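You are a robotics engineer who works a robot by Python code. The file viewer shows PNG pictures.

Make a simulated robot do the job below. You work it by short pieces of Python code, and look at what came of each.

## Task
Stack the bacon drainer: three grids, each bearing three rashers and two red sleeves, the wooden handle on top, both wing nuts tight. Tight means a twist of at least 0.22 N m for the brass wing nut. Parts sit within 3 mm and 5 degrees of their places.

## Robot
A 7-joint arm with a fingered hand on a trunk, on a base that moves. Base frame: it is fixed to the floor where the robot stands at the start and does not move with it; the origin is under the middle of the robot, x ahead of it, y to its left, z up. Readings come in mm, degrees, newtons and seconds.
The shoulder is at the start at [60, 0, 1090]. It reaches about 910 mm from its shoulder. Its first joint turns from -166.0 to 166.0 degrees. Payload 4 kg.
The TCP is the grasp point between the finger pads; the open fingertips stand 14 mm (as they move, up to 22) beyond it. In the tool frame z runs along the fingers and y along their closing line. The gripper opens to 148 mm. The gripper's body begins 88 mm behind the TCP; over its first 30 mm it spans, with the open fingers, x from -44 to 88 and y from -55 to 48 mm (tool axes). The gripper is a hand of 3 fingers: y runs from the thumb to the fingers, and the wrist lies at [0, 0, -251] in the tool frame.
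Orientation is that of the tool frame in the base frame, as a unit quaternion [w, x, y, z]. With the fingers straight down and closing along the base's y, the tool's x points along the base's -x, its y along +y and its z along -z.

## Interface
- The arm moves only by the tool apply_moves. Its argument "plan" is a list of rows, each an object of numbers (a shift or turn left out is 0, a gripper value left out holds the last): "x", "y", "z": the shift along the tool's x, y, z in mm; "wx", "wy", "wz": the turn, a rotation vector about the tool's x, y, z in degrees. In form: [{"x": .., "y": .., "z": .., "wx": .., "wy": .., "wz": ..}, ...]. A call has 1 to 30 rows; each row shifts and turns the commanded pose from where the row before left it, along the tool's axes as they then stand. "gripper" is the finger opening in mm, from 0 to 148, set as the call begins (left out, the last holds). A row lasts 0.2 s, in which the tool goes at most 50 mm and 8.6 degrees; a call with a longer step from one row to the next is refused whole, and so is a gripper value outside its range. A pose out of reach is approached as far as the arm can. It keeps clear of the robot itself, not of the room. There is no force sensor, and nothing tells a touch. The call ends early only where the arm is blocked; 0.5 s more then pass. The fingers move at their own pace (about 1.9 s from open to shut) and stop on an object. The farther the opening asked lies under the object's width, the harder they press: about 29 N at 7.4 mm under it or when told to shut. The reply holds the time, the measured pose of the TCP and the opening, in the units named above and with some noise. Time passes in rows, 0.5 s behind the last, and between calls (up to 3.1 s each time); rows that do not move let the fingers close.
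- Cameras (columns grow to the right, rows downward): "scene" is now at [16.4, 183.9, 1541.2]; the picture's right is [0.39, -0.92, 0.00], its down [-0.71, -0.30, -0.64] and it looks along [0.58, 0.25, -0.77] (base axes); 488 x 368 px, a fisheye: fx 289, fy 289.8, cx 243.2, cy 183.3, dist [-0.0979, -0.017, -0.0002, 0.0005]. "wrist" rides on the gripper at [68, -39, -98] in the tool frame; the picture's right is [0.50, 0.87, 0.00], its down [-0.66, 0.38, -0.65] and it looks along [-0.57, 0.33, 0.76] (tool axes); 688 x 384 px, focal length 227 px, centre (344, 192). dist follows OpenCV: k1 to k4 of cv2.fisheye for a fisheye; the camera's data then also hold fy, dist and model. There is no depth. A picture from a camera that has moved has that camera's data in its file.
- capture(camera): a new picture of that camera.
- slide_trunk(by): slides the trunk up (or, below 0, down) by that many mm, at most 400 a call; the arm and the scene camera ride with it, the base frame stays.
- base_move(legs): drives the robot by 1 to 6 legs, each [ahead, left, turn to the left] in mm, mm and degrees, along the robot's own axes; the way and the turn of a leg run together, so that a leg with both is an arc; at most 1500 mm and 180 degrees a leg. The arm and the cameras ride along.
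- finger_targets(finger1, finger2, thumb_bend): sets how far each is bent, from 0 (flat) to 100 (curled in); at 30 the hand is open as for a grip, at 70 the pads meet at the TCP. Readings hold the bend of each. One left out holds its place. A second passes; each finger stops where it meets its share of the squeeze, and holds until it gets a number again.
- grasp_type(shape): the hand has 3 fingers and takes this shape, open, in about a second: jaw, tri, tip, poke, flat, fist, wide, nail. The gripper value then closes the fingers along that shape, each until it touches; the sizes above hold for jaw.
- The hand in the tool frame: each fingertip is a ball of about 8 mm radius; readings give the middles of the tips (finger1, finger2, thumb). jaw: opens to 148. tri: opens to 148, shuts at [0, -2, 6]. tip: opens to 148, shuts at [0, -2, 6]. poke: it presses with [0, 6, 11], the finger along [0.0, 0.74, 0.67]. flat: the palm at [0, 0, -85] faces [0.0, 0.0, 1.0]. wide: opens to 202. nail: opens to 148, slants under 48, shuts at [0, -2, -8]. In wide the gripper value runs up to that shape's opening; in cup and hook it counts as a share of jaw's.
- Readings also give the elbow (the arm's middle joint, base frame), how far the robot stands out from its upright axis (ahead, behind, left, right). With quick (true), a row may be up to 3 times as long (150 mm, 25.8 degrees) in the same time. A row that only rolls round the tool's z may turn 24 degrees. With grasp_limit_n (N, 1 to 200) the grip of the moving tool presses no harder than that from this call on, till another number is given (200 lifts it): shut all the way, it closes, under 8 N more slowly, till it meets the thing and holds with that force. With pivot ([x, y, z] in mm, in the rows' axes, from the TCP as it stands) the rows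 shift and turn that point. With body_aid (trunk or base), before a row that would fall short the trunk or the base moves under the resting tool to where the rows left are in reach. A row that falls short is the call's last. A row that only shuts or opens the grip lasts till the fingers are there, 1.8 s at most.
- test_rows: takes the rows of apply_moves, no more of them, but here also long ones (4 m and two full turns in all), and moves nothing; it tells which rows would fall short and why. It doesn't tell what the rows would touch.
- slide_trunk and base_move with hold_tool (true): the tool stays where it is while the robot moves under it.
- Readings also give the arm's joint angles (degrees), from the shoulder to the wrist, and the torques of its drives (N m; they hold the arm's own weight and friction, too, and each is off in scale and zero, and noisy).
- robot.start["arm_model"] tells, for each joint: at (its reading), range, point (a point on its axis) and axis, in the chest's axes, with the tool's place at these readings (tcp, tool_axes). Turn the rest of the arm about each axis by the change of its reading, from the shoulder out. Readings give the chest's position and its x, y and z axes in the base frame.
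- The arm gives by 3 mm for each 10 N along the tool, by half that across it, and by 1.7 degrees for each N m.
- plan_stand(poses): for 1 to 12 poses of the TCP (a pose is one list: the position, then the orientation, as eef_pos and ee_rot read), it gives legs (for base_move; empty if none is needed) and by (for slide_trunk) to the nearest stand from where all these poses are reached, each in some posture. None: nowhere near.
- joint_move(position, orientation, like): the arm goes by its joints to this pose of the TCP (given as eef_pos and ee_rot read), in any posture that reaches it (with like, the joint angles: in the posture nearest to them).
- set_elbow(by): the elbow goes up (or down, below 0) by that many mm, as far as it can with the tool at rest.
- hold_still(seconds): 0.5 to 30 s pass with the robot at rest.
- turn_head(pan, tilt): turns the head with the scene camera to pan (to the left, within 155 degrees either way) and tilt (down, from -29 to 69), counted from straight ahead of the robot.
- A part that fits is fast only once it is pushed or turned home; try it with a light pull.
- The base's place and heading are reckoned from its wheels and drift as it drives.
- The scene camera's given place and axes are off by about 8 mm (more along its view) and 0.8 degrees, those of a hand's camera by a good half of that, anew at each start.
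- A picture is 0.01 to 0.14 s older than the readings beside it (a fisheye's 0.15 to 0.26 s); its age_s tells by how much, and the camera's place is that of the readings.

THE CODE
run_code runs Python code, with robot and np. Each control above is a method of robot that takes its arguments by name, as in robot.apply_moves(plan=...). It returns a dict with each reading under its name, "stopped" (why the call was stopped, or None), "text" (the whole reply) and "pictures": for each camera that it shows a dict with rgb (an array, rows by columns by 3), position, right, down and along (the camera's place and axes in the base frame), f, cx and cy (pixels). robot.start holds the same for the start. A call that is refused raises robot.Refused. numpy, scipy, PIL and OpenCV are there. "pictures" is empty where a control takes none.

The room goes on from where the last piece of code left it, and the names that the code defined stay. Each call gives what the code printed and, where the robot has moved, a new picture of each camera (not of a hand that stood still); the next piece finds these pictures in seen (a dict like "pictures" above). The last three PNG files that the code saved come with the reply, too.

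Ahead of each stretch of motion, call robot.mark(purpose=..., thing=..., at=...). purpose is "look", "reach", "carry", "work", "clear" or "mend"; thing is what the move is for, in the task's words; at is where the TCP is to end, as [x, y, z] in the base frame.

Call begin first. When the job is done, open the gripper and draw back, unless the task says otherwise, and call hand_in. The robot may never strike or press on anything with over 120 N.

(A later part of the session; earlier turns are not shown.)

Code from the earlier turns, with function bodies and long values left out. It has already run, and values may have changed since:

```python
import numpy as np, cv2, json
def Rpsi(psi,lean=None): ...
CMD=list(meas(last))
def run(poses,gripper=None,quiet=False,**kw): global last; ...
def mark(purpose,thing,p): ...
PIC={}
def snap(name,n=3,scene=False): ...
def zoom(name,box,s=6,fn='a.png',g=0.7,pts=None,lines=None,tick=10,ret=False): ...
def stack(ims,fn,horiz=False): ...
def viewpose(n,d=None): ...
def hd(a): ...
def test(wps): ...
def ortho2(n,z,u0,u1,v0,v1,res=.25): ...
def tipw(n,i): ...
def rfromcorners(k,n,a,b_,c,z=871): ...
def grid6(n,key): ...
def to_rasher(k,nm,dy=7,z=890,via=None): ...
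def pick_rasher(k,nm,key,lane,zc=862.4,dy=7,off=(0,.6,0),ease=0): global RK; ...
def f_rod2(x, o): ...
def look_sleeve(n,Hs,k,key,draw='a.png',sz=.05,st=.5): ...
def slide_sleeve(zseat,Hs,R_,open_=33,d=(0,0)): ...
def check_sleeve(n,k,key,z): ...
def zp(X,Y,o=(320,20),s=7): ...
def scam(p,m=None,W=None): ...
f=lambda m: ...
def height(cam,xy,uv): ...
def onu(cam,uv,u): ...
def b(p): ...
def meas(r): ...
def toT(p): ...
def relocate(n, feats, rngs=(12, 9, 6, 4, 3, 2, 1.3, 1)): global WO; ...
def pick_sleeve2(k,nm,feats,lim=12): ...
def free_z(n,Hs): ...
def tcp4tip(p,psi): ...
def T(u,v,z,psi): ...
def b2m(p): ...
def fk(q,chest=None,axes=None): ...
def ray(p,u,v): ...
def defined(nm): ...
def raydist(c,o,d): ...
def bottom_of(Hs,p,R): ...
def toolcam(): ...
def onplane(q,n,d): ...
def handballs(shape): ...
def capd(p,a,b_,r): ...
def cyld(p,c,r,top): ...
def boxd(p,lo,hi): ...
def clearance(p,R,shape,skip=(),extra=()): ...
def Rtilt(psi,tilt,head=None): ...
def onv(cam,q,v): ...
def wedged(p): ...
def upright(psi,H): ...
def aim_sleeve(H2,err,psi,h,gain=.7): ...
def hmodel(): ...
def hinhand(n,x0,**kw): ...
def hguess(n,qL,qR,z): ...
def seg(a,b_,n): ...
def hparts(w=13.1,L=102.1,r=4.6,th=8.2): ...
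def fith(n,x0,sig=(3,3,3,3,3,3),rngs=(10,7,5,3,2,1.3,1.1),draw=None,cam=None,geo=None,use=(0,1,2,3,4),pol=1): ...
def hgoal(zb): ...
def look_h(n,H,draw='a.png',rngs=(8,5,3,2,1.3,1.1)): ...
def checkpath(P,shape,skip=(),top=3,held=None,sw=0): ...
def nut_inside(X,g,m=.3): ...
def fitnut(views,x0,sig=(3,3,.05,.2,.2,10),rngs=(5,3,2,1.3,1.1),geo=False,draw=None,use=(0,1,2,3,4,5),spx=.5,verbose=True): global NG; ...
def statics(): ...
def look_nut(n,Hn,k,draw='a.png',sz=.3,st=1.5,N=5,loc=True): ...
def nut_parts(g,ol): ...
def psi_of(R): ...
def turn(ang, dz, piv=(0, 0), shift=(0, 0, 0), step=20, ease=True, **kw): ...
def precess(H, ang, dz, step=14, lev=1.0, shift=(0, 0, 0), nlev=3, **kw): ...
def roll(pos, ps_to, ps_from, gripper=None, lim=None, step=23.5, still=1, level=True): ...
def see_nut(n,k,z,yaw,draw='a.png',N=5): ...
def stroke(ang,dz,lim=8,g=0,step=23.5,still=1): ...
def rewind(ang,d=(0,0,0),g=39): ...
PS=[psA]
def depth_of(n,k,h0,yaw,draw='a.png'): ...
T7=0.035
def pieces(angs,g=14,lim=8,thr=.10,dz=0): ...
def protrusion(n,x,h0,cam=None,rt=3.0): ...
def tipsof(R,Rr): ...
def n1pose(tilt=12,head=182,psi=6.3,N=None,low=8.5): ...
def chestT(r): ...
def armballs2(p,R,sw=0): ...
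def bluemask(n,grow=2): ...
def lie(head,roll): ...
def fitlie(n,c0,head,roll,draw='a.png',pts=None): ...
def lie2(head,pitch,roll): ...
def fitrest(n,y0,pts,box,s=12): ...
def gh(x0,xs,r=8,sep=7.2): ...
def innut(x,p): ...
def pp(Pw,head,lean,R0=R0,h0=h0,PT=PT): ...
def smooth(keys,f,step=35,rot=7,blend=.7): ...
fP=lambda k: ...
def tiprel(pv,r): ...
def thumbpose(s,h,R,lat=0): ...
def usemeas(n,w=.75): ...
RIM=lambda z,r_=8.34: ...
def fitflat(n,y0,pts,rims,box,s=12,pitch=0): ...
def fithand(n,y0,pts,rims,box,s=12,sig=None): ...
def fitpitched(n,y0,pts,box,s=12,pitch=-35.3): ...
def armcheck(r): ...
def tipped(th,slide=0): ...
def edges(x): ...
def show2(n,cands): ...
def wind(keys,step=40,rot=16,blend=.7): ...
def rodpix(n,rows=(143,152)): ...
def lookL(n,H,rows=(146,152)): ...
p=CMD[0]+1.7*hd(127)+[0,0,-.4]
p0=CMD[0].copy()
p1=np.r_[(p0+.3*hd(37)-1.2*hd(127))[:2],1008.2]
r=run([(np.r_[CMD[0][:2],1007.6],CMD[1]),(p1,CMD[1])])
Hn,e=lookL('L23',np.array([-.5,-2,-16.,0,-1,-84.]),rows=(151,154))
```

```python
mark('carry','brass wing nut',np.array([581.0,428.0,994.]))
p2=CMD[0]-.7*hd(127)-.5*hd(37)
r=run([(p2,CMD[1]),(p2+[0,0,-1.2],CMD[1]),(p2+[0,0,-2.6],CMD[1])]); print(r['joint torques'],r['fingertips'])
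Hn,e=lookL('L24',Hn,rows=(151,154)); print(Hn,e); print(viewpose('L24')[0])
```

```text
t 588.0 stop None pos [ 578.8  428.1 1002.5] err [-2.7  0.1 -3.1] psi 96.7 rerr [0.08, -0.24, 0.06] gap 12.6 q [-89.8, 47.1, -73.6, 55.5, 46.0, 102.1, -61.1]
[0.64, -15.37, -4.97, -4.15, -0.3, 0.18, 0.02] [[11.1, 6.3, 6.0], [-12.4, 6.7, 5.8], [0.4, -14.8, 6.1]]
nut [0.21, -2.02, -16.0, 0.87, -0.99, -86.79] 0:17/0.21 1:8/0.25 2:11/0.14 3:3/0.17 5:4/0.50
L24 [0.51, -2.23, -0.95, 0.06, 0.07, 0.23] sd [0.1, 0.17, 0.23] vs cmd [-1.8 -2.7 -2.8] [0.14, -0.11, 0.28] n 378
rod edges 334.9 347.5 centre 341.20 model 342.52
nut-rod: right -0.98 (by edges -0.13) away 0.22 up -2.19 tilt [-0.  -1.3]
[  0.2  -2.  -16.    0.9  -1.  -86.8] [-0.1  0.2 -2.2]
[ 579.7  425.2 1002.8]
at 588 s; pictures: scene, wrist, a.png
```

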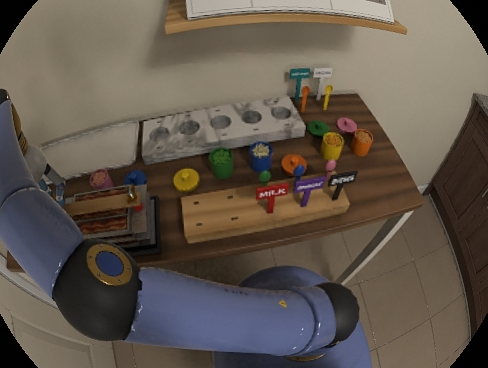

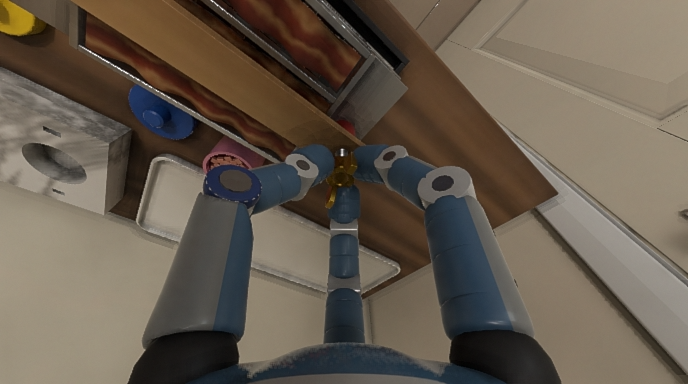

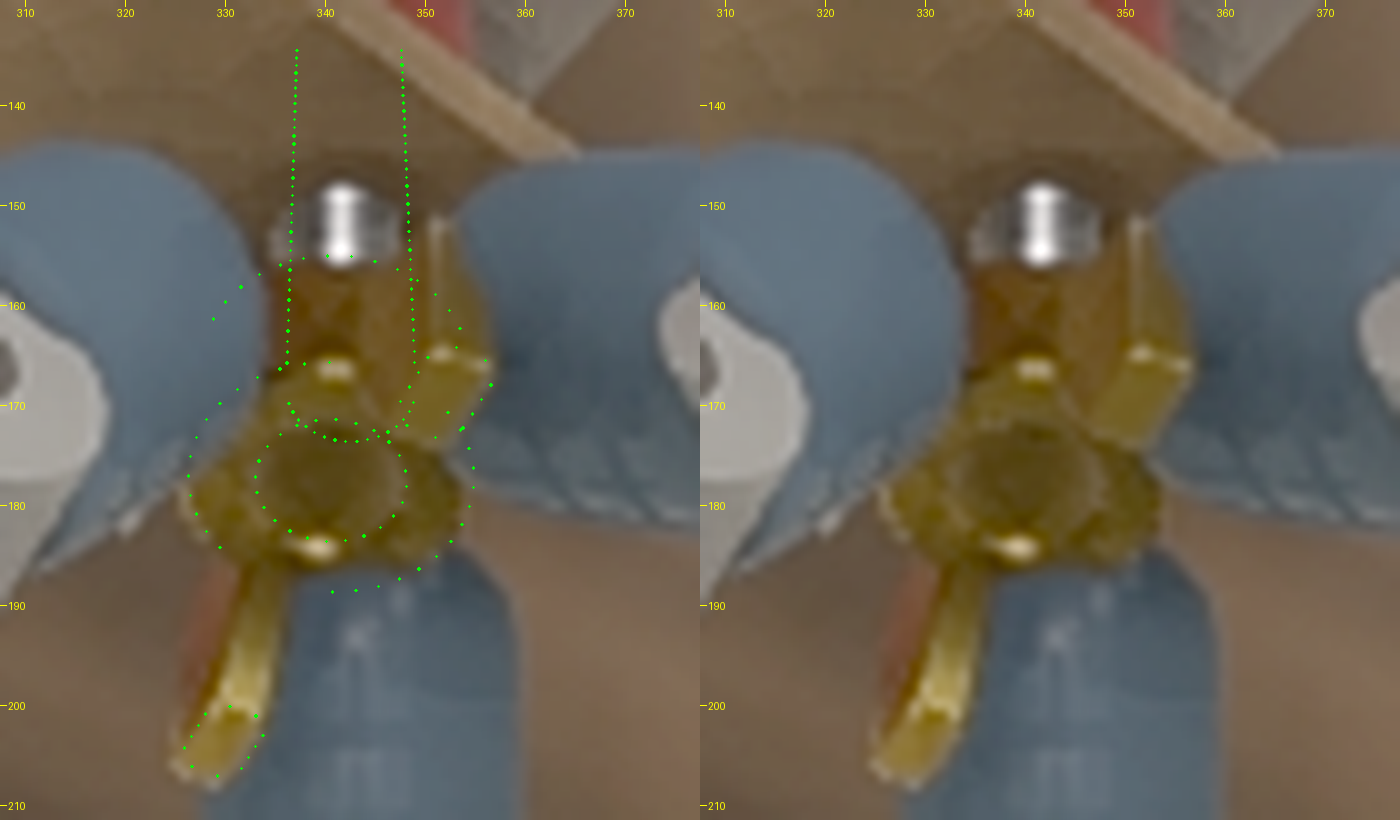

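```python
p3=CMD[0].copy()
r=run([(p3+.3*hd(127)*k/4+[0,0,-dz],CMD[1]) for k,dz in zip((1,2,3,4),(2,4.5,7.5,10.))]); print(r['joint torques'],r['fingertips'])
Hn,e=lookL('L25',Hn,rows=(151,154)); print(Hn,e); print(viewpose('L25')[0])
```

```text
t 589.1 stop None pos [579.5 428.2 992.6] err [-1.8  0.  -3. ] psi 96.7 rerr [-0.05, -0.34, 0.06] gap 12.9 q [-90.8, 47.3, -73.4, 57.8, 45.8, 100.4, -61.6]
[0.61, -15.22, -5.17, -4.57, -0.18, 0.26, 0.07] [[10.9, 7.2, 5.5], [-12.4, 6.7, 5.8], [0.4, -14.8, 6.1]]
nut [-0.09, -2.14, -16.0, 0.15, -1.16, -86.6] 0:21/0.23 1:9/0.22 2:13/0.24 3:5/0.21 5:1/0.66
L25 [-0.08, -1.6, -1.46, 0.09, 0.07, 0.29] sd [0.1, 0.18, 0.25] vs cmd [-1.9 -2.  -3.3] [0.08, -0.11, 0.32] n 373
rod edges 330.0 346.5 centre 338.25 model 341.18
nut-rod: right -0.41 (by edges 1.48) away 0.45 up -12.69 tilt [-0.6 -1. ]
[ -0.1  -2.1 -16.    0.2  -1.2 -86.6] [  1.5   0.4 -12.7]
[579.4 426.1 992.3]
at 589 s; pictures: scene, wrist, a.png
```

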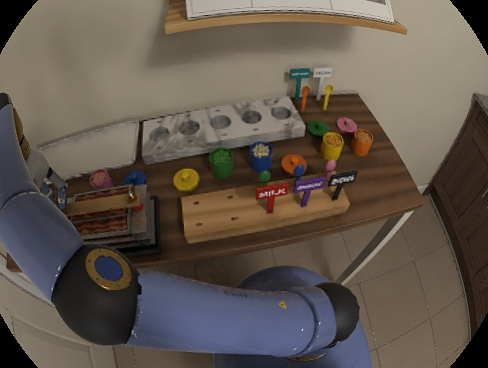

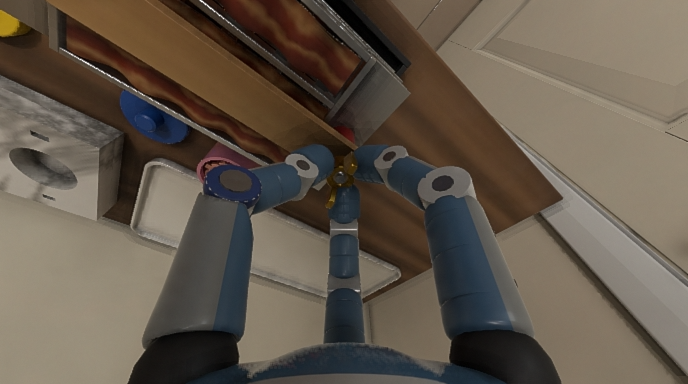

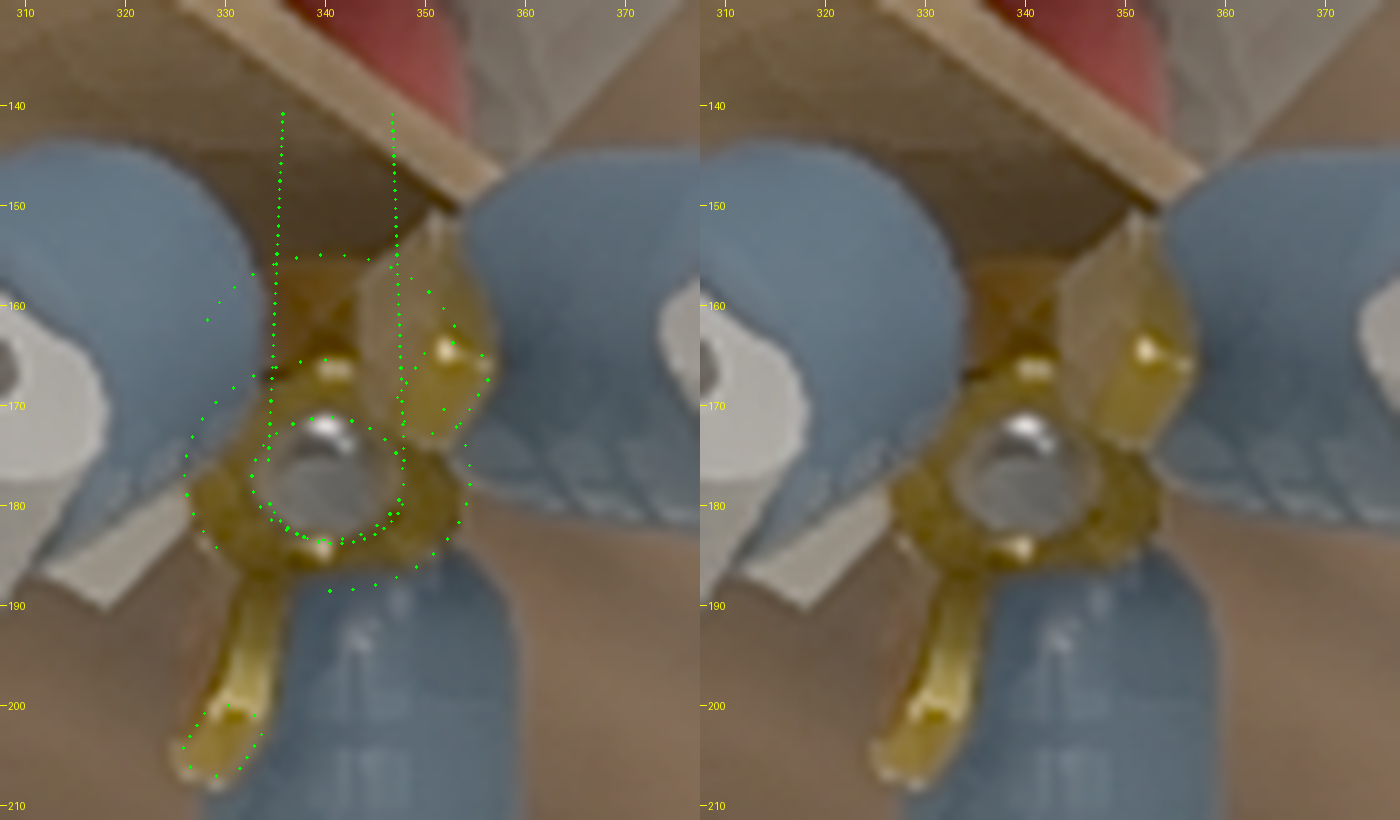

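```python
mark('work','brass wing nut',CMD[0]+[0,0,-2.7])
r=precess(Hn,-205,-.7,step=20,lev=0.,shift=(0,0,-2.0)); PS[0]-=205
print(r['joint torques'],r['fingertips']); armcheck(r)
d,yaw=depth_of('L26','rodL',13.3,PS[0]-86.6)
```

```text
t 592.2 stop None pos [581.3 426.2 991.4] err [-4.2 -1.3 -1.5] psi -108.5 rerr [-0.07, 0.15, -0.14] gap 12.6 q [-91.3, 53.1, -84.2, 57.4, 55.3, 105.0, 139.4]
[1.7, -14.55, -5.19, -3.5, 0.03, -0.98, 0.09] [[11.3, 6.8, 5.4], [-11.7, 9.3, 6.1], [0.2, -14.1, 6.3]]
elbow [ 334.9  241.1 1137. ] wrist [ 581.9  426.5 1242.4] upper-signs 163 fore-signs 267 shelf 234
L26 [1.0, -0.59, -0.62, 0.06, -0.0, 0.0] sd [0.13, 0.22, 0.23] vs cmd [-1.8 -1.7 -1.5] [-0.03, 0.1, -0.1] n 369
nut [580.88, 426.38, 976.12, 0.07, 0.04, -190.98] 0:17/0.21 1:13/0.13 2:16/0.29 3:4/0.38 5:9/0.15
DEPTH 13.80  yaw -191.0 in hand 97.4 tcp [2.76, -0.5, 991.35]
at 592 s; pictures: scene, wrist, a.png
```

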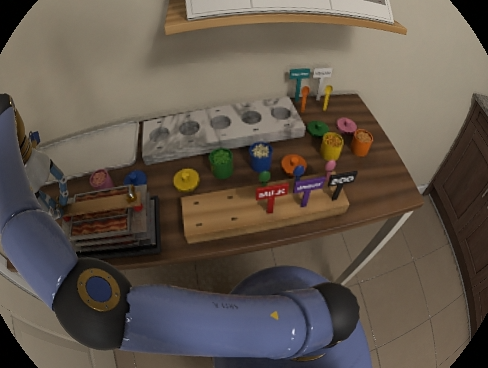

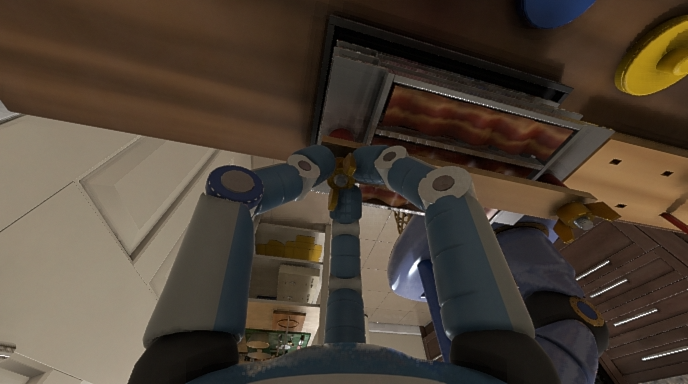

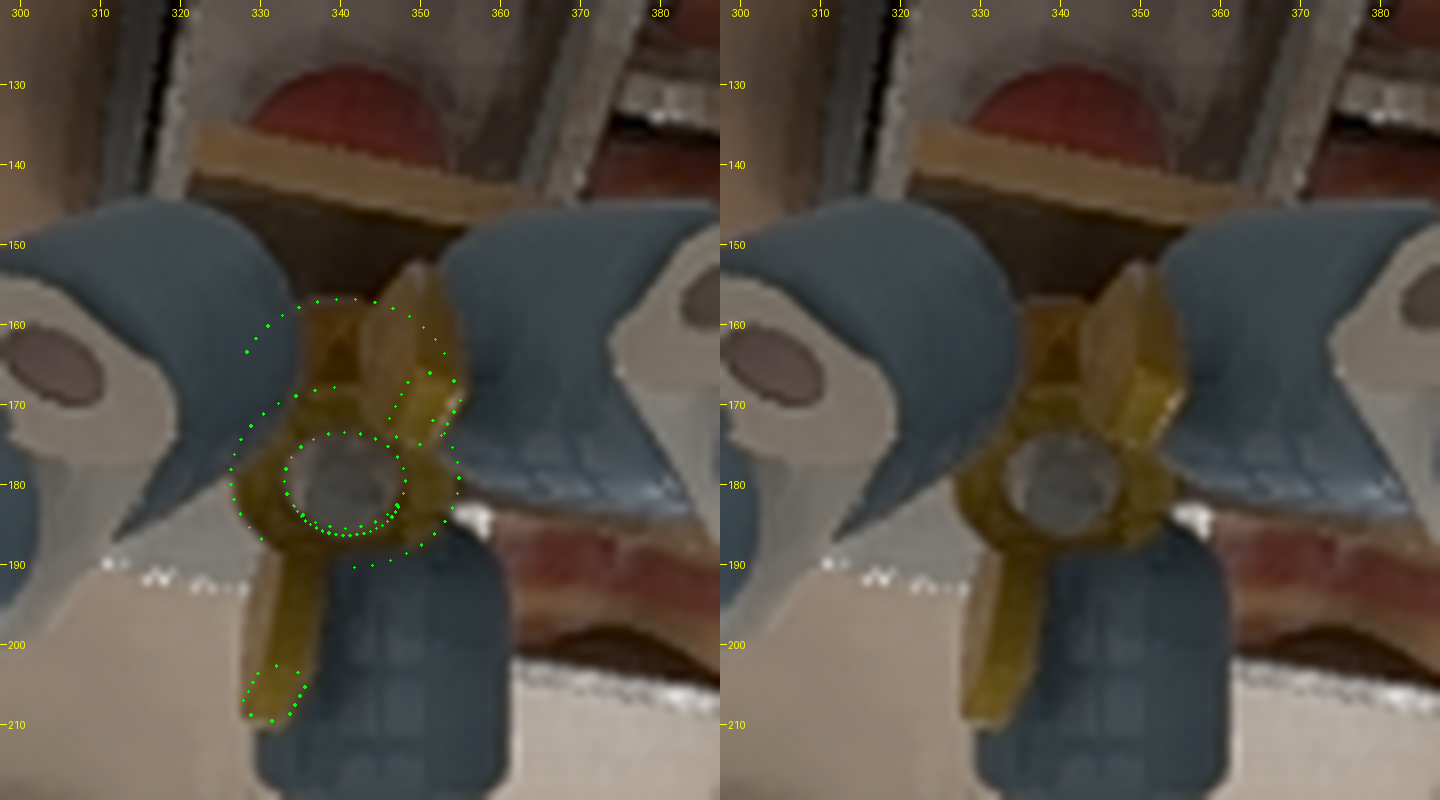

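```python
mark('work','brass wing nut',np.array([582.8,428.3,992.5]))
def rewind2(ang,pos,g=40):
    ps=PS[0]; n=int(np.ceil(abs(ang)/23.5+.8)); w=np.ones(n); w[0]=.65; w[-1]=.55; c=CMD[0].copy(); pos=np.array(pos,float)
    P=[(c,CMD[1]),(pos,Rpsi(ps))]+[(pos,Rpsi(ps+ang*t)) for t in np.cumsum(w)/w.sum()]
    r=run(P,g,quick=True); PS[0]=ps+ang; print('torques',r['joint torques']); return r
r=rewind2(300,[582.8,428.3,993.4]); armcheck(r)
d,yaw=depth_of('L27','rodL',13.5,yaw)
```

```text
t 596.9 stop None pos [580.7 427.7 991.7] err [-2.1 -0.6 -1.7] psi -168.2 rerr [0.09, 0.07, 0.16] gap 39.3 q [-75.4, 34.9, -31.4, 57.4, 17.3, 91.8, -142.7]
torques [0.08, -15.19, -2.38, -6.01, 0.06, -0.08, 0.05]
elbow [ 375.8  178.2 1197.6] wrist [ 581.   427.3 1242.7] upper-signs 149 fore-signs 241 shelf 213
L27 [0.24, -0.51, -1.24, 0.07, -0.06, 0.09] sd [0.11, 0.18, 0.22] vs cmd [-0.9 -0.7 -2.1] [0.13, -0.03, 0.24] n 204
nut [581.04, 427.34, 975.91, -0.03, 0.17, -190.79] 0:19/0.22 1:20/0.23 2:19/0.12 3:10/0.19 5:12/0.16
DEPTH 13.22  yaw -190.8 in hand 157.3 tcp [0.82, 0.29, 991.26]
at 597 s; pictures: scene, wrist, a.png
```

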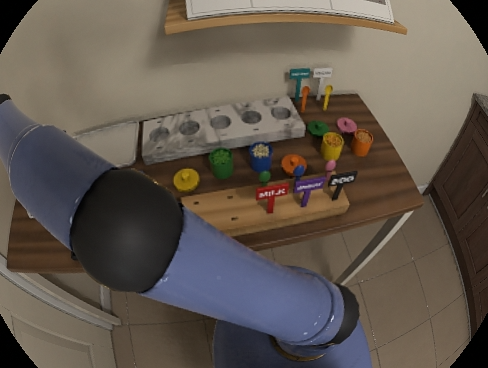

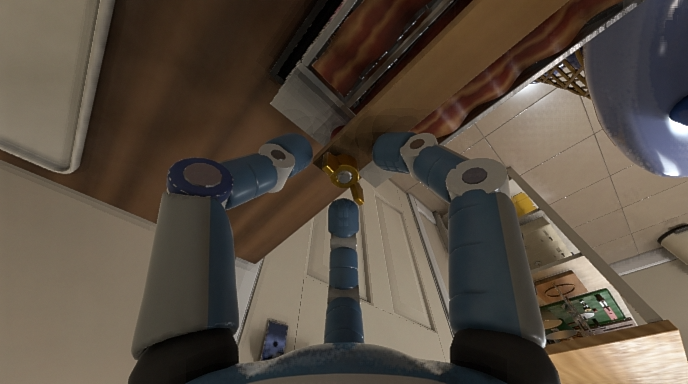

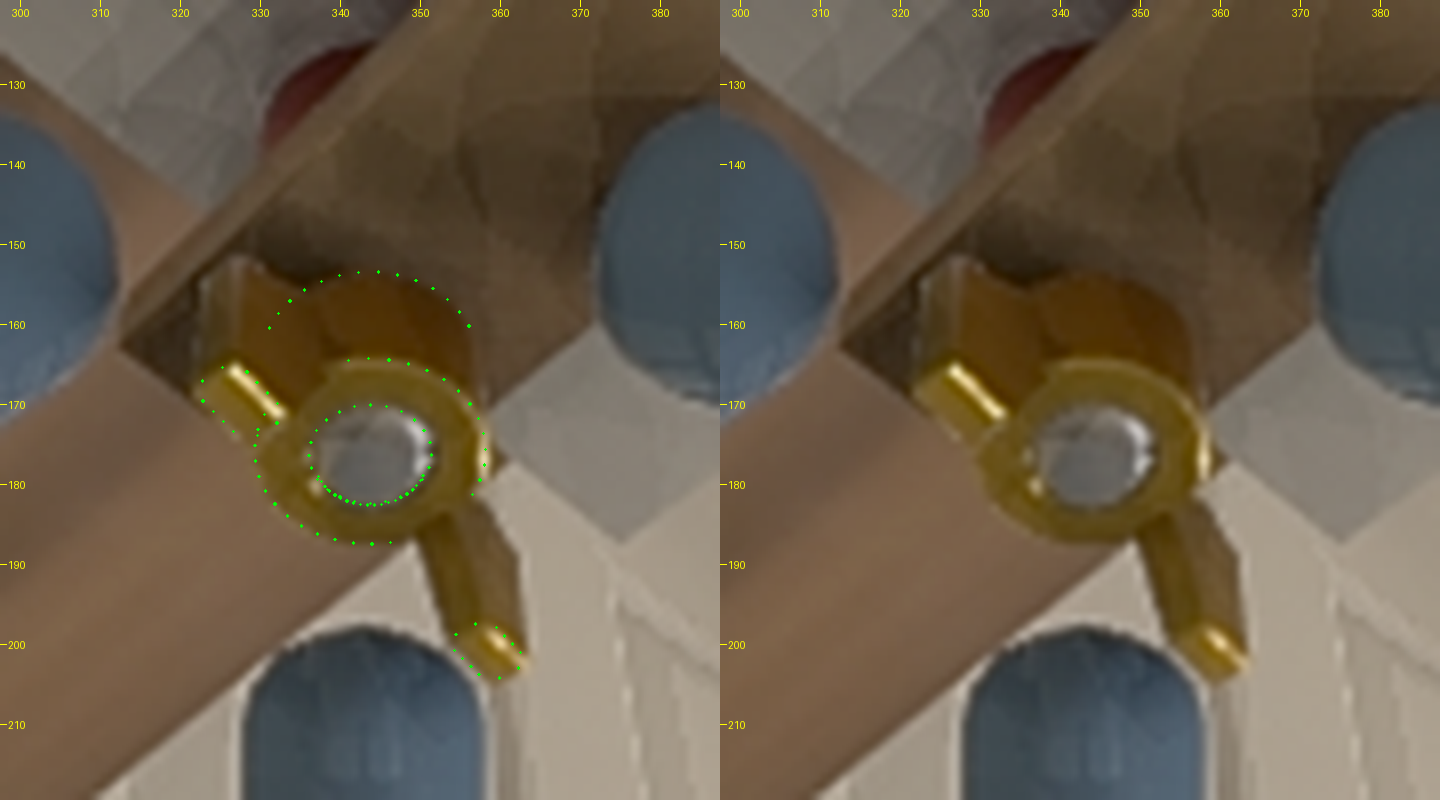

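```python
r=stroke(300,-1.8); armcheck(r)
r=rewind(300,(-.4,-.3,0)); armcheck(r)
d,yaw=depth_of('L28','rodL',14.2,yaw-300)
```

```text
t 601.2 stop None pos [578.8 426.8 989.6] err [-4.  -1.5 -2. ] psi -108.3 rerr [-0.07, 0.15, -0.02] gap 16.6 q [-92.0, 52.7, -83.9, 58.2, 54.9, 104.5, 139.6]
torques [0.59, -15.79, -6.25, -4.25, 0.42, -1.3, 0.03] [[11.2, 7.9, 6.3], [-11.1, 4.5, 4.9], [0.1, -15.1, 4.1]]
elbow [ 329.9  241.2 1137.5] wrist [ 579.4  427.1 1240.6] upper-signs 164 fore-signs 271 shelf 236
t 605.4 stop None pos [578.8 427.8 989.3] err [-3.6 -0.2 -2.3] psi -167.8 rerr [0.0, 0.0, 0.52] gap 39.3 q [-76.2, 34.8, -32.5, 58.1, 17.9, 91.3, -143.2]
torques [-0.03, -14.97, -2.0, -5.94, -0.09, 0.02, 0.03]
elbow [ 377.4  178.4 1199.6] wrist [ 578.8  427.8 1240.3] upper-signs 149 fore-signs 241 shelf 213
L28 [0.65, -0.75, -0.79, 0.03, -0.05, 0.08] sd [0.11, 0.16, 0.23] vs cmd [-1.4 -0.8 -2.1] [-0.0, -0.07, 0.44] n 227
nut [580.99, 426.57, 975.2, 0.02, 0.01, -497.0] 0:16/0.17 1:25/0.36 2:19/0.28 3:14/0.13 5:12/0.14
DEPTH 14.18  yaw -497.0 in hand 30.9 tcp [-0.03, 0.67, 989.46]
at 605 s; pictures: scene, wrist, a.png
```

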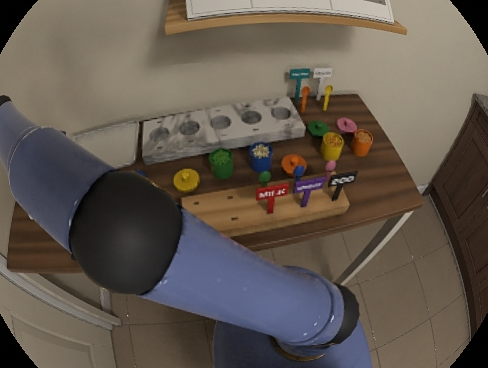

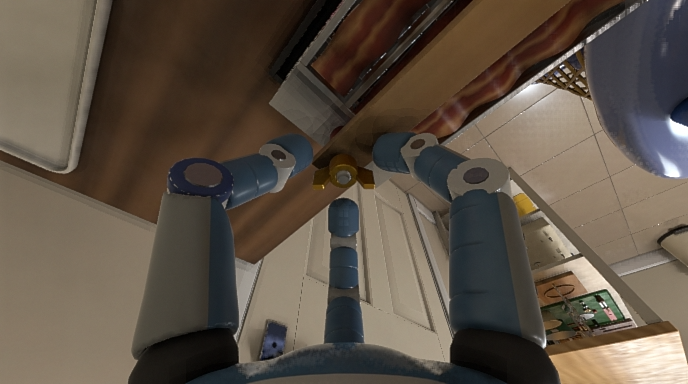

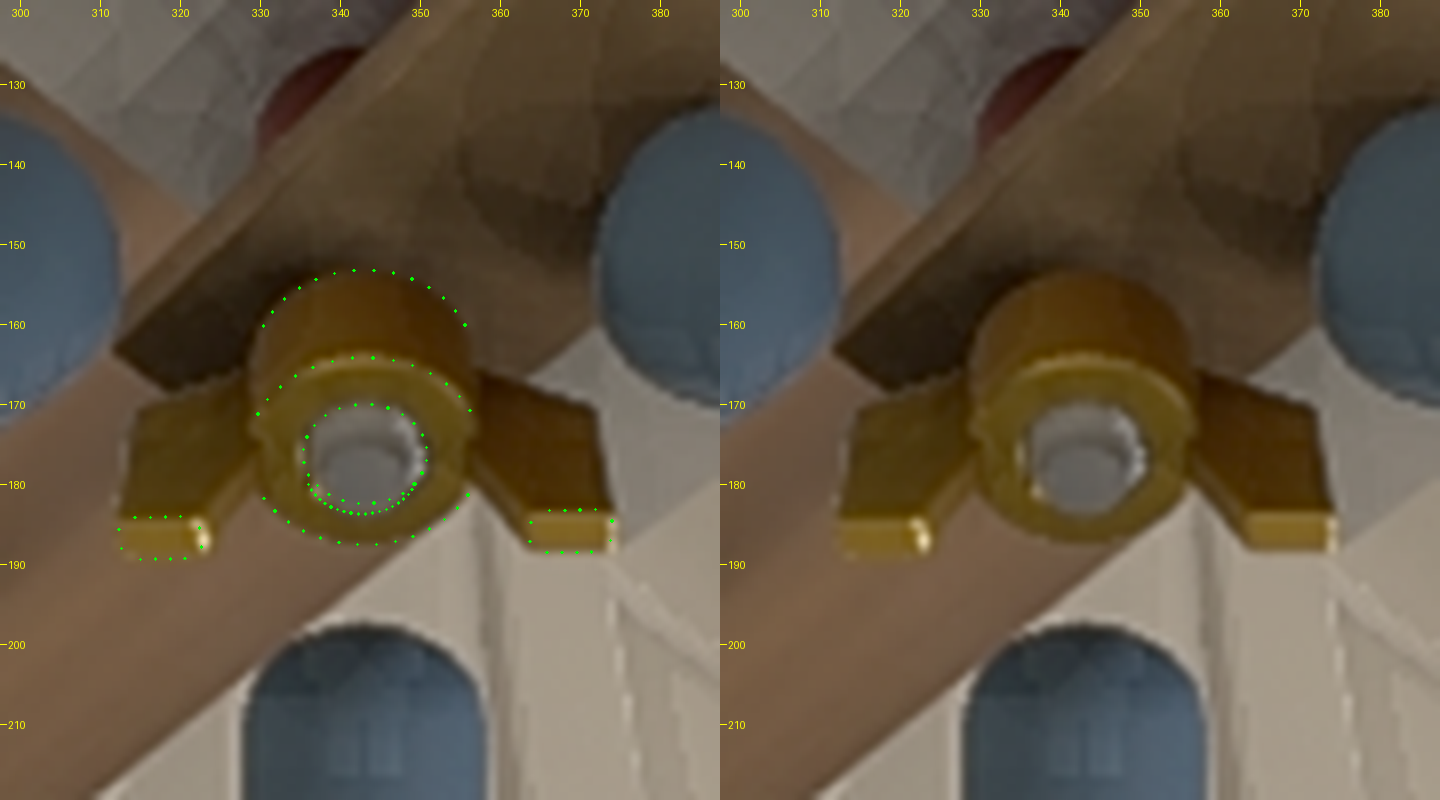

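```python
for k in range(2):
    r=stroke(300,-.5)
    if r['joint torques'][6]-T7>.1: print('twist!'); break
    r=rewind(300,(0,-.2 if k==0 else 0,0))
d,yaw=depth_of('L29','rodL',16.2,yaw-600)
```

```text
t 610.1 stop None pos [579.9 428.4 988.9] err [-2.5  0.4 -2.2] psi -108.0 rerr [0.04, 0.11, 0.32] gap 15.3 q [-92.1, 53.1, -84.4, 58.3, 55.4, 104.5, 139.0]
torques [0.11, -17.42, -6.86, -3.69, -0.26, 0.1, 0.0] [[14.3, 5.1, 5.6], [-11.5, 6.0, 5.8], [-0.1, -14.0, 4.3]]
t 614.5 stop None pos [579.6 427.4 989.3] err [-2.8 -0.4 -1.8] psi -167.8 rerr [-0.09, -0.07, 0.52] gap 40.2 q [-75.5, 34.5, -31.0, 58.4, 16.9, 91.1, -142.7]
torques [-0.16, -15.44, -2.32, -6.08, 0.0, -0.07, 0.06]
t 619.2 stop None pos [580.9 426.3 988.4] err [-1.5 -1.5 -2.2] psi -108.5 rerr [-0.15, -0.07, -0.14] gap 14.5 q [-92.1, 53.4, -85.2, 58.3, 55.7, 104.8, 139.0]
torques [-2.39, -16.58, -4.6, -4.81, 1.18, 0.5, 0.07] [[9.7, 6.0, 5.1], [-13.2, 8.6, 5.0], [-0.7, -13.5, 5.1]]
t 623.7 stop None pos [579.5 429.2 990.7] err [-2.9  1.4  0.1] psi -167.9 rerr [-0.02, -0.16, 0.42] gap 38.5 q [-76.2, 34.9, -32.4, 57.9, 17.7, 91.4, -143.1]
torques [0.1, -15.3, -2.43, -6.0, 0.07, -0.03, 0.05]
L29 [0.82, -0.81, -0.86, 0.04, -0.05, 0.09] sd [0.1, 0.15, 0.22] vs cmd [-1.1 -0.2 -1.3] [-0.04, -0.19, 0.44] n 246
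nut [581.29, 426.52, 973.2, 0.0, -0.0, -1092.26] 0:12/0.24 1:20/0.47 2:16/0.31 3:9/0.08 5:11/0.13
DEPTH 16.11  yaw -1092.3 in hand 155.6 tcp [-0.02, 1.12, 989.35]
at 624 s; pictures: scene, wrist, a.png
```

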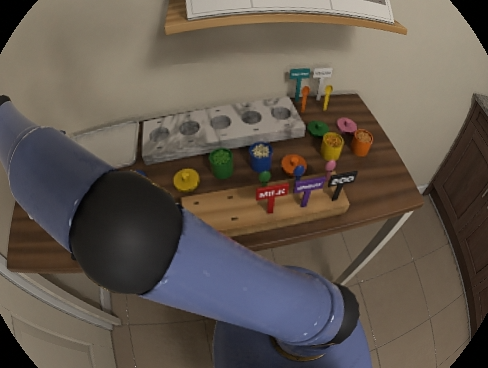

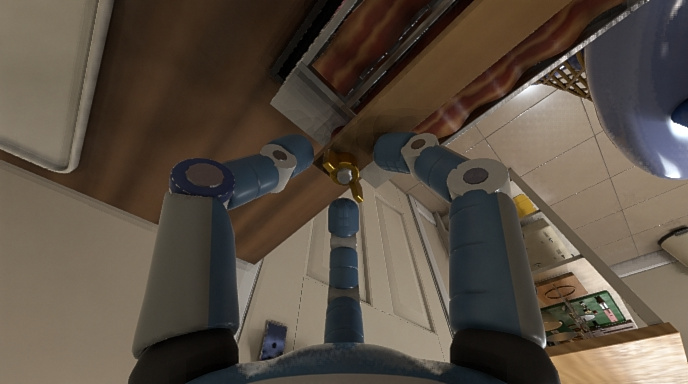

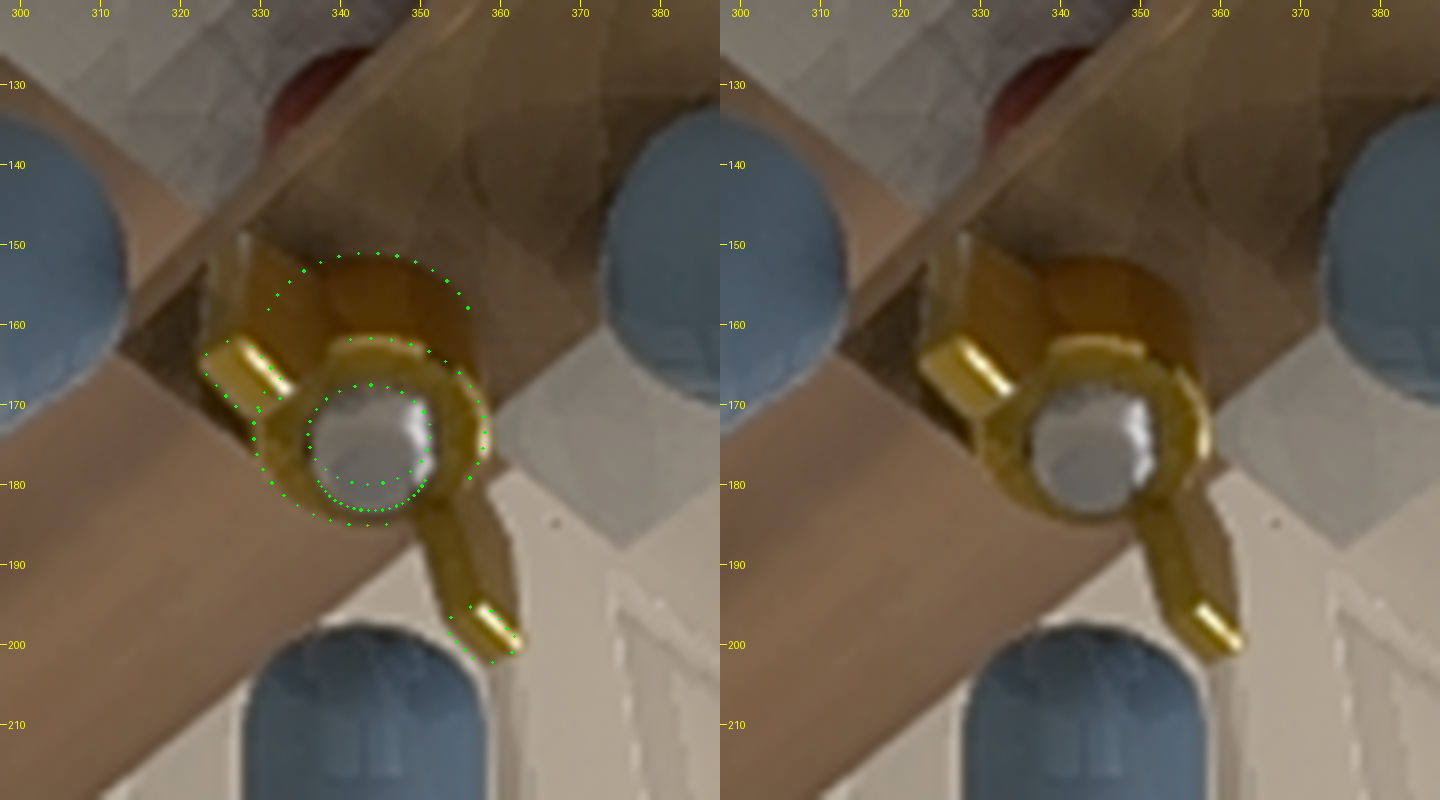

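```python
CMD[0]=CMD[0].copy()
ok=pieces([240,60],g=0,lim=8,thr=.08,dz=-.9); print(ok,PS)
if not ok:
    r=rewind(300,(0,-.3,0))
    d,yaw=depth_of('L30','rodL',17.1,yaw-300)
```

```text
t 627.5 stop None pos [581.1 425.6 989.6] err [-1.3 -2.2 -0.4] psi -48.5 rerr [-0.34, -0.05, -0.23] gap 15.2 q [-91.2, 49.0, -76.4, 58.3, 48.2, 101.3, 82.0]
  turned 240 twist 0.04 [-1.07, -16.1, -5.13, -5.88, 1.07, -0.63, 0.08] [[11.2, 7.9, 5.4], [-10.1, 5.5, 6.2], [-0.4, -14.3, 5.5]]
t 628.8 stop None pos [579.  428.2 989.7] err [-3.4  0.4 -0.1] psi -108.6 rerr [0.21, -0.08, -0.25] gap 15.2 q [-92.5, 52.9, -84.6, 58.8, 55.3, 104.3, 139.5]
  turned 60 twist -0.02 [0.83, -16.19, -6.09, -5.06, 0.65, -0.93, 0.02] [[11.8, 8.5, 6.5], [-10.1, 5.5, 6.2], [-0.4, -14.3, 5.5]]
False [np.float64(-108.31711837917032)]
t 633.2 stop None pos [579.5 427.5 988.7] err [-2.9  0.  -1.1] psi -167.9 rerr [-0.14, 0.18, 0.42] gap 40.3 q [-76.5, 35.1, -33.4, 58.1, 18.5, 91.5, -143.5]
torques [0.01, -14.7, -2.42, -6.38, 0.05, 0.01, 0.05]
L30 [0.79, -0.77, -0.86, 0.03, -0.04, 0.07] sd [0.1, 0.15, 0.22] vs cmd [-0.7 -1.  -1.6] [-0.08, 0.06, 0.32] n 221
nut [581.1, 426.45, 972.26, -0.01, -0.0, -1397.1] 0:16/0.32 1:21/0.26 2:19/0.20 3:13/0.36 5:12/0.27
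DEPTH 16.99  yaw -1397.1 in hand 30.9 tcp [0.61, 0.09, 988.29]
at 633 s; pictures: scene, wrist, a.png
```

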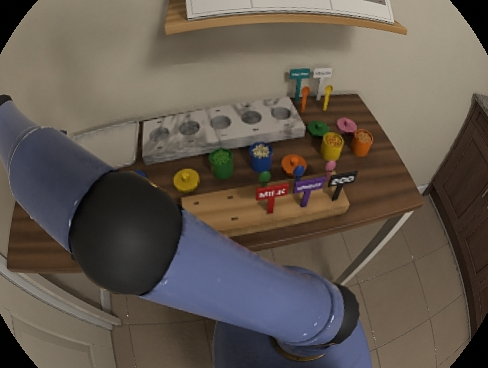

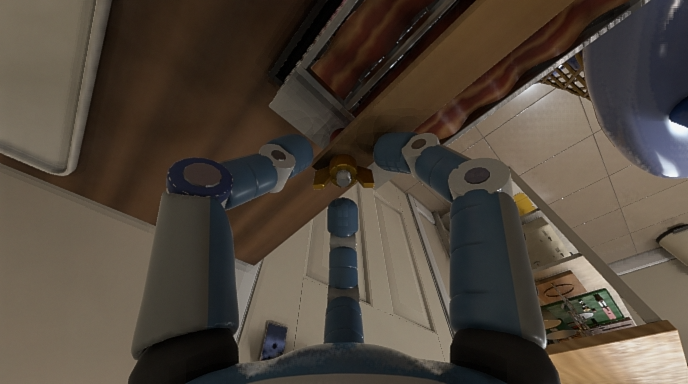

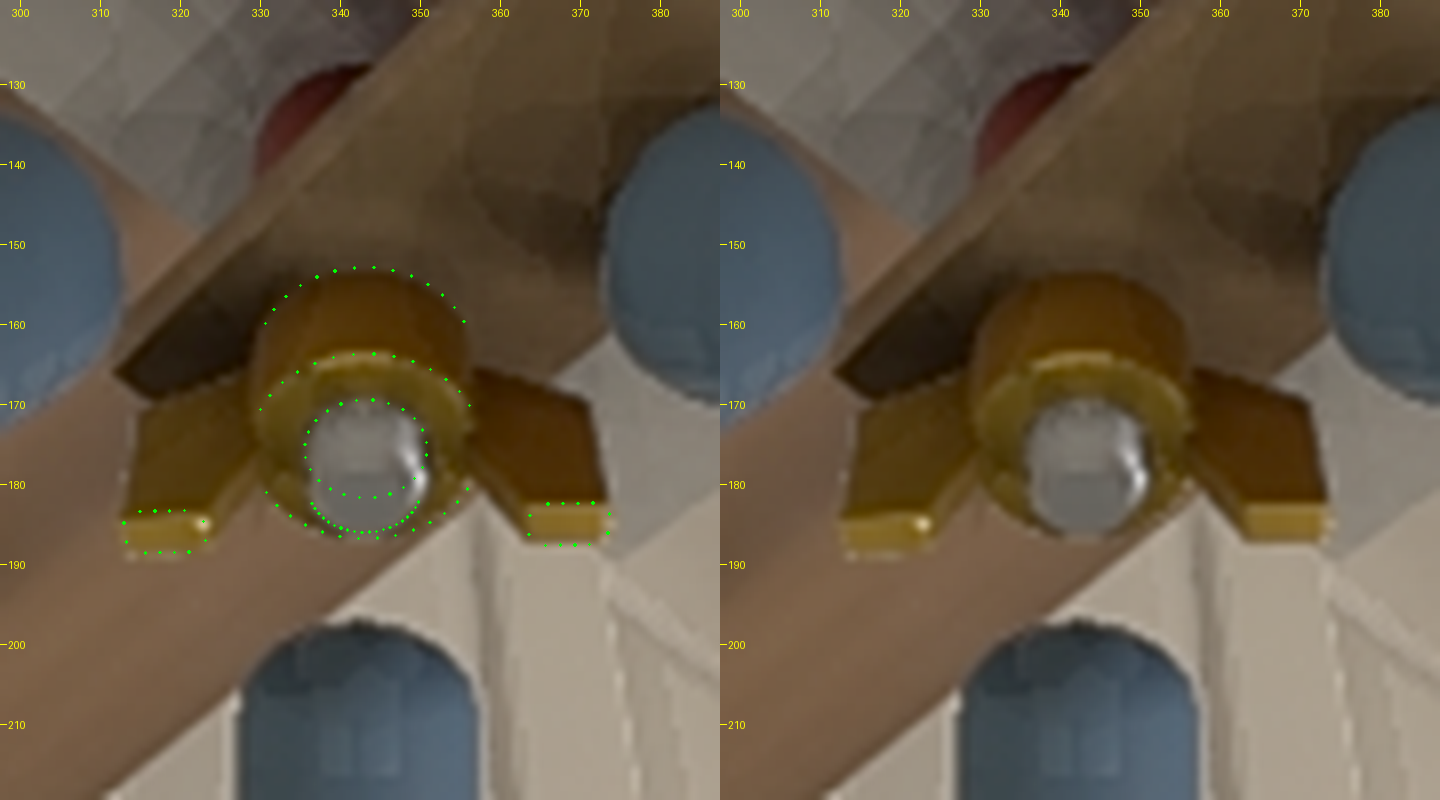

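```python
ok=pieces([60,45,45,45],g=0,lim=18,thr=.09,dz=0); print(ok,PS)
```

```text
t 635.5 stop None pos [577.8 426.1 988.7] err [-4.6 -1.4 -1.1] psi 131.9 rerr [-0.05, 0.34, 0.18] gap 11.5 q [-81.5, 37.1, -43.9, 58.6, 25.0, 92.7, -86.8]
  turned 60 twist 0.04 [0.06, -16.39, -2.79, -7.65, 0.35, -0.62, 0.07] [[9.3, 0.3, 5.7], [-10.5, 7.2, 6.1], [0.2, -12.6, 4.7]]
t 636.4 stop None pos [578.6 428.9 987.5] err [-3.8  1.4 -2.4] psi 86.9 rerr [0.25, 0.06, 0.22] gap 11.2 q [-85.1, 39.4, -52.6, 58.9, 30.6, 93.9, -44.9]
  turned 45 twist 0.08 [1.11, -16.8, -5.13, -6.61, -0.47, -0.65, 0.12] [[9.3, 0.3, 5.7], [-11.1, 7.4, 5.1], [0.2, -12.6, 4.7]]
t 637.4 stop None pos [578.4 428.4 987.9] err [-4.   0.9 -2. ] psi 41.7 rerr [0.13, 0.19, -0.02] gap 11.1 q [-87.6, 42.6, -60.8, 58.2, 36.7, 96.4, -2.5]
  turned 45 twist 0.12 [1.31, -17.32, -6.27, -6.46, -0.46, -0.84, 0.16] [[9.3, 0.3, 5.7], [-9.7, 7.8, 4.9], [0.2, -12.6, 4.7]]
True [np.float64(41.682881620829676)]
at 637 s; pictures: scene, wrist
```

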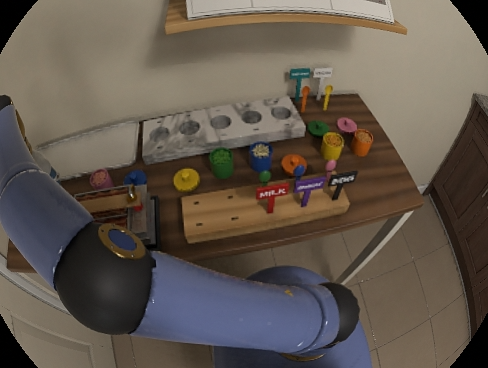

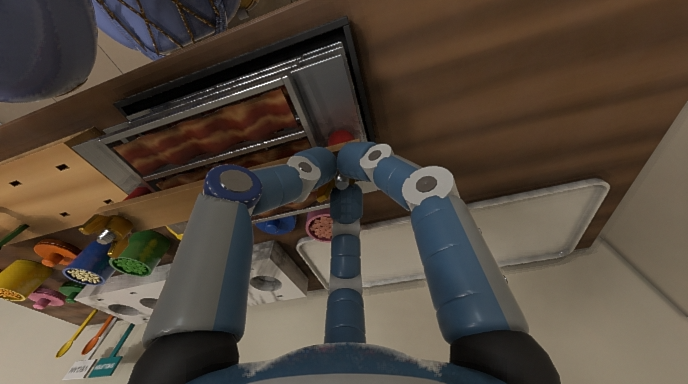

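```python
snap('L31',6); stack([zoom('L31',(298,130,388,220),9,g=.5,ret=True)],'a.png',True)
for i in range(4):
    r=robot.capture(camera='wrist'); print(r.get('joint torques'), r.get('fingertips'))
```

```text
None None
None None
None None
None None
at 637 s; pictures: a.png
```

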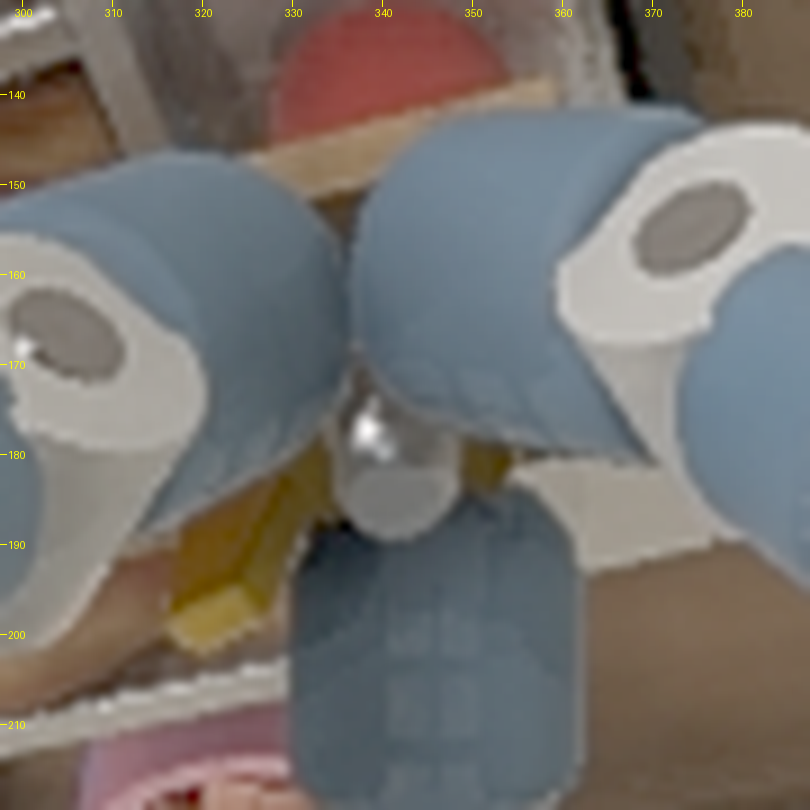

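```python
ks=list(PIC.keys()); print(len(ks)); print(ks[-130:])
```

```text
305
['s5d', 's5e', 's5f', 's5g', 'z1', 'z1s', 's6a', 's6as', 's6b', 's6bs', 's6c', 's6d', 's6e', 's6e2', 's6f', 's6g', 's6h', 'ha', 'hp', 'hq', 'hr', 'hz', 'hzs', 'h2a', 'h2p', 'h2q', 'h2r', 'h2s', 'h2t', 'h2u', 'n2a', 'n2as', 'n2b', 'n2c', 'n2d', 'n2e', 'n2f', 'n2g', 'n2h', 'n2i', 'n2j', 'n2k', 'n2l', 'n2m', 'n2n', 'n2o', 'n2p', 'n2q', 'n2r', 'n2s', 'n2t', 'n2u', 'n2v', 'n2w', 'n2x', 'n2y', 'n2z', 'n2t0', 'n2t1', 'n2t2', 'n2t3', 'm0', 'm0s', 'n1a', 'n1as', 'n1b', 'n1bs', 'n1c', 'n1d', 'n1e', 'n1f', 'n1g', 'n1h', 'n1i', 'n1j', 'n1k', 'n1l', 'n1m', 'n1n', 'n1o', 'n1p', 'n1q', 'n1r', 'n1s', 'n1t', 'n1u', 'n1v', 'n1w', 'n1x', 'n1y', 'n1z', 'n1A', 'n1B', 'n1C', 'n1D', 'n1E', 'n1Es', 'n1F', 'n1G', 'n1Gs', 'n1H', 'n1Hs', 'n1I', 'n1Is', 'n1J', 'n1K', 'n1L', 'n1M', 'n1N', 'n1O', 'n1P', 'n1Q', 'n1R', 'n1S', 'n1T', 'n1U', 'n1V', 'n1W', 'L20', 'L21', 'L22', 'L23', 'L24', 'L25', 'L26', 'L27', 'L28', 'L29', 'L30', 'L31']
at 637 s; pictures: none, as the robot has not moved
```

```python
stack([zoom(n,(298,130,388,220),5,g=.55,ret=True) for n in ('n2t0','n2t1','n2t2')],'a.png',True)
stack([zoom(n,(298,130,388,220),5,g=.55,ret=True) for n in ('n2t3','n2z','L31')],'b.png',True)
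```

```text
at 637 s; pictures: a.png, b.png
```

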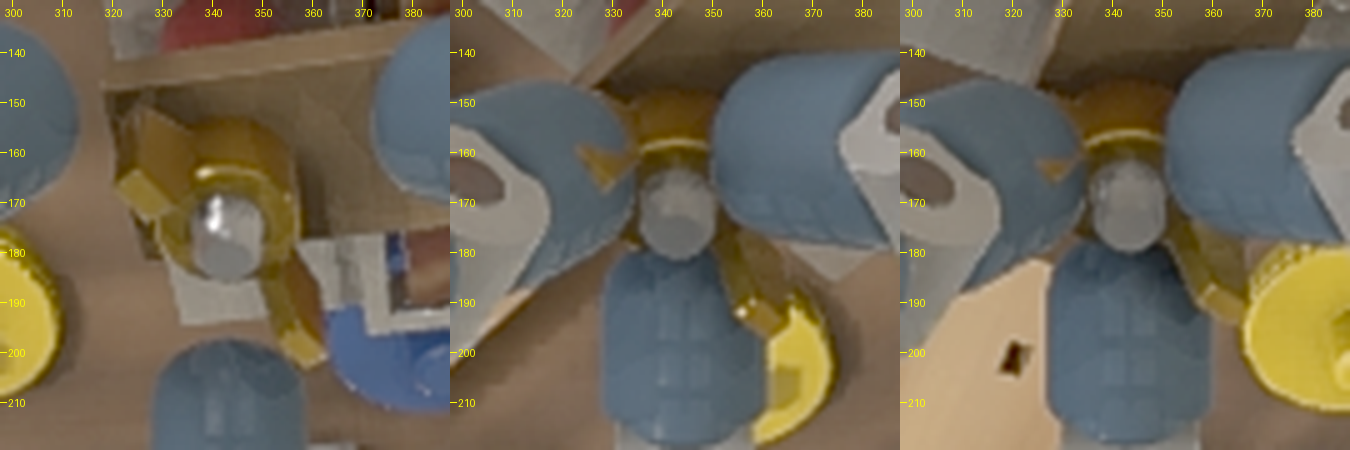

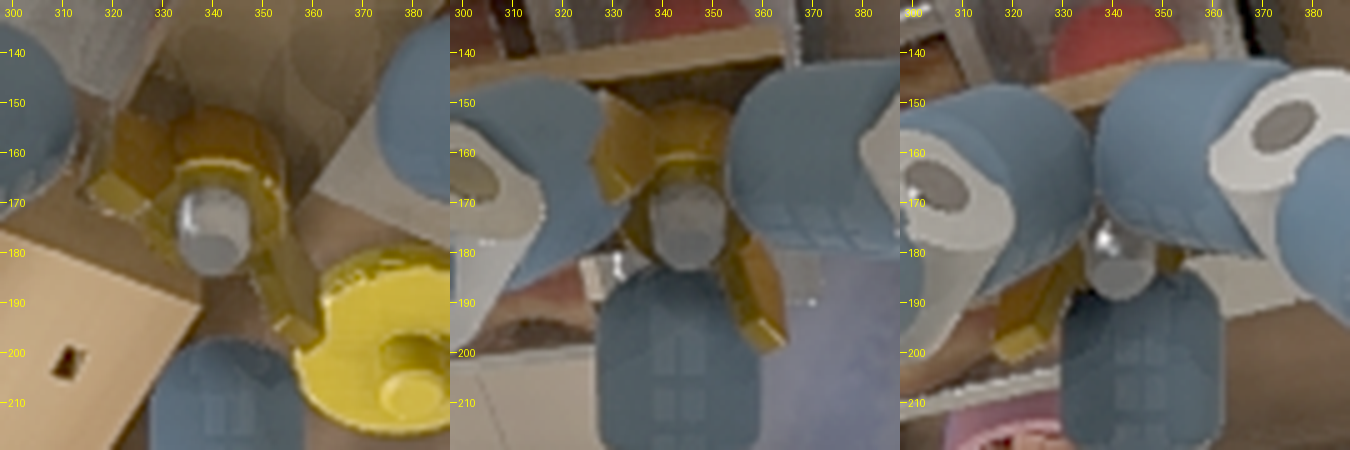

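```python
ok=pieces([25,20],g=None,lim=None,thr=.30); print(ok,PS)
snap('L32',5); stack([zoom(n,(298,130,388,220),7,g=.5,ret=True) for n in ('L31','L32')],'a.png',True)
```

```text
t 638.3 stop None pos [578.6 428.6 987.7] err [-3.8  1.1 -2.1] psi 17.0 rerr [0.15, -0.17, 0.29] gap 11.4 q [-88.9, 43.7, -64.2, 58.6, 38.8, 96.7, 21.1]
  turned 25 twist 0.20 [2.52, -15.78, -6.06, -5.15, -0.91, -0.27, 0.23] [[9.3, 0.3, 5.7], [-9.7, 7.8, 4.9], [0.0, -11.3, 4.1]]
t 639.0 stop None pos [578.4 428.8 987.7] err [-4.   1.3 -2.1] psi -3.0 rerr [-0.11, -0.47, 0.3] gap 11.3 q [-90.2, 45.6, -68.9, 58.5, 42.2, 98.1, 39.6]
  turned 20 twist 0.21 [2.51, -16.01, -6.37, -4.63, -0.85, -0.2, 0.25] [[8.3, -1.1, 5.4], [-9.5, 8.5, 5.4], [0.0, -11.3, 4.1]]
False [np.float64(-3.3171183791703243)]
at 639 s; pictures: scene, wrist, a.png
```

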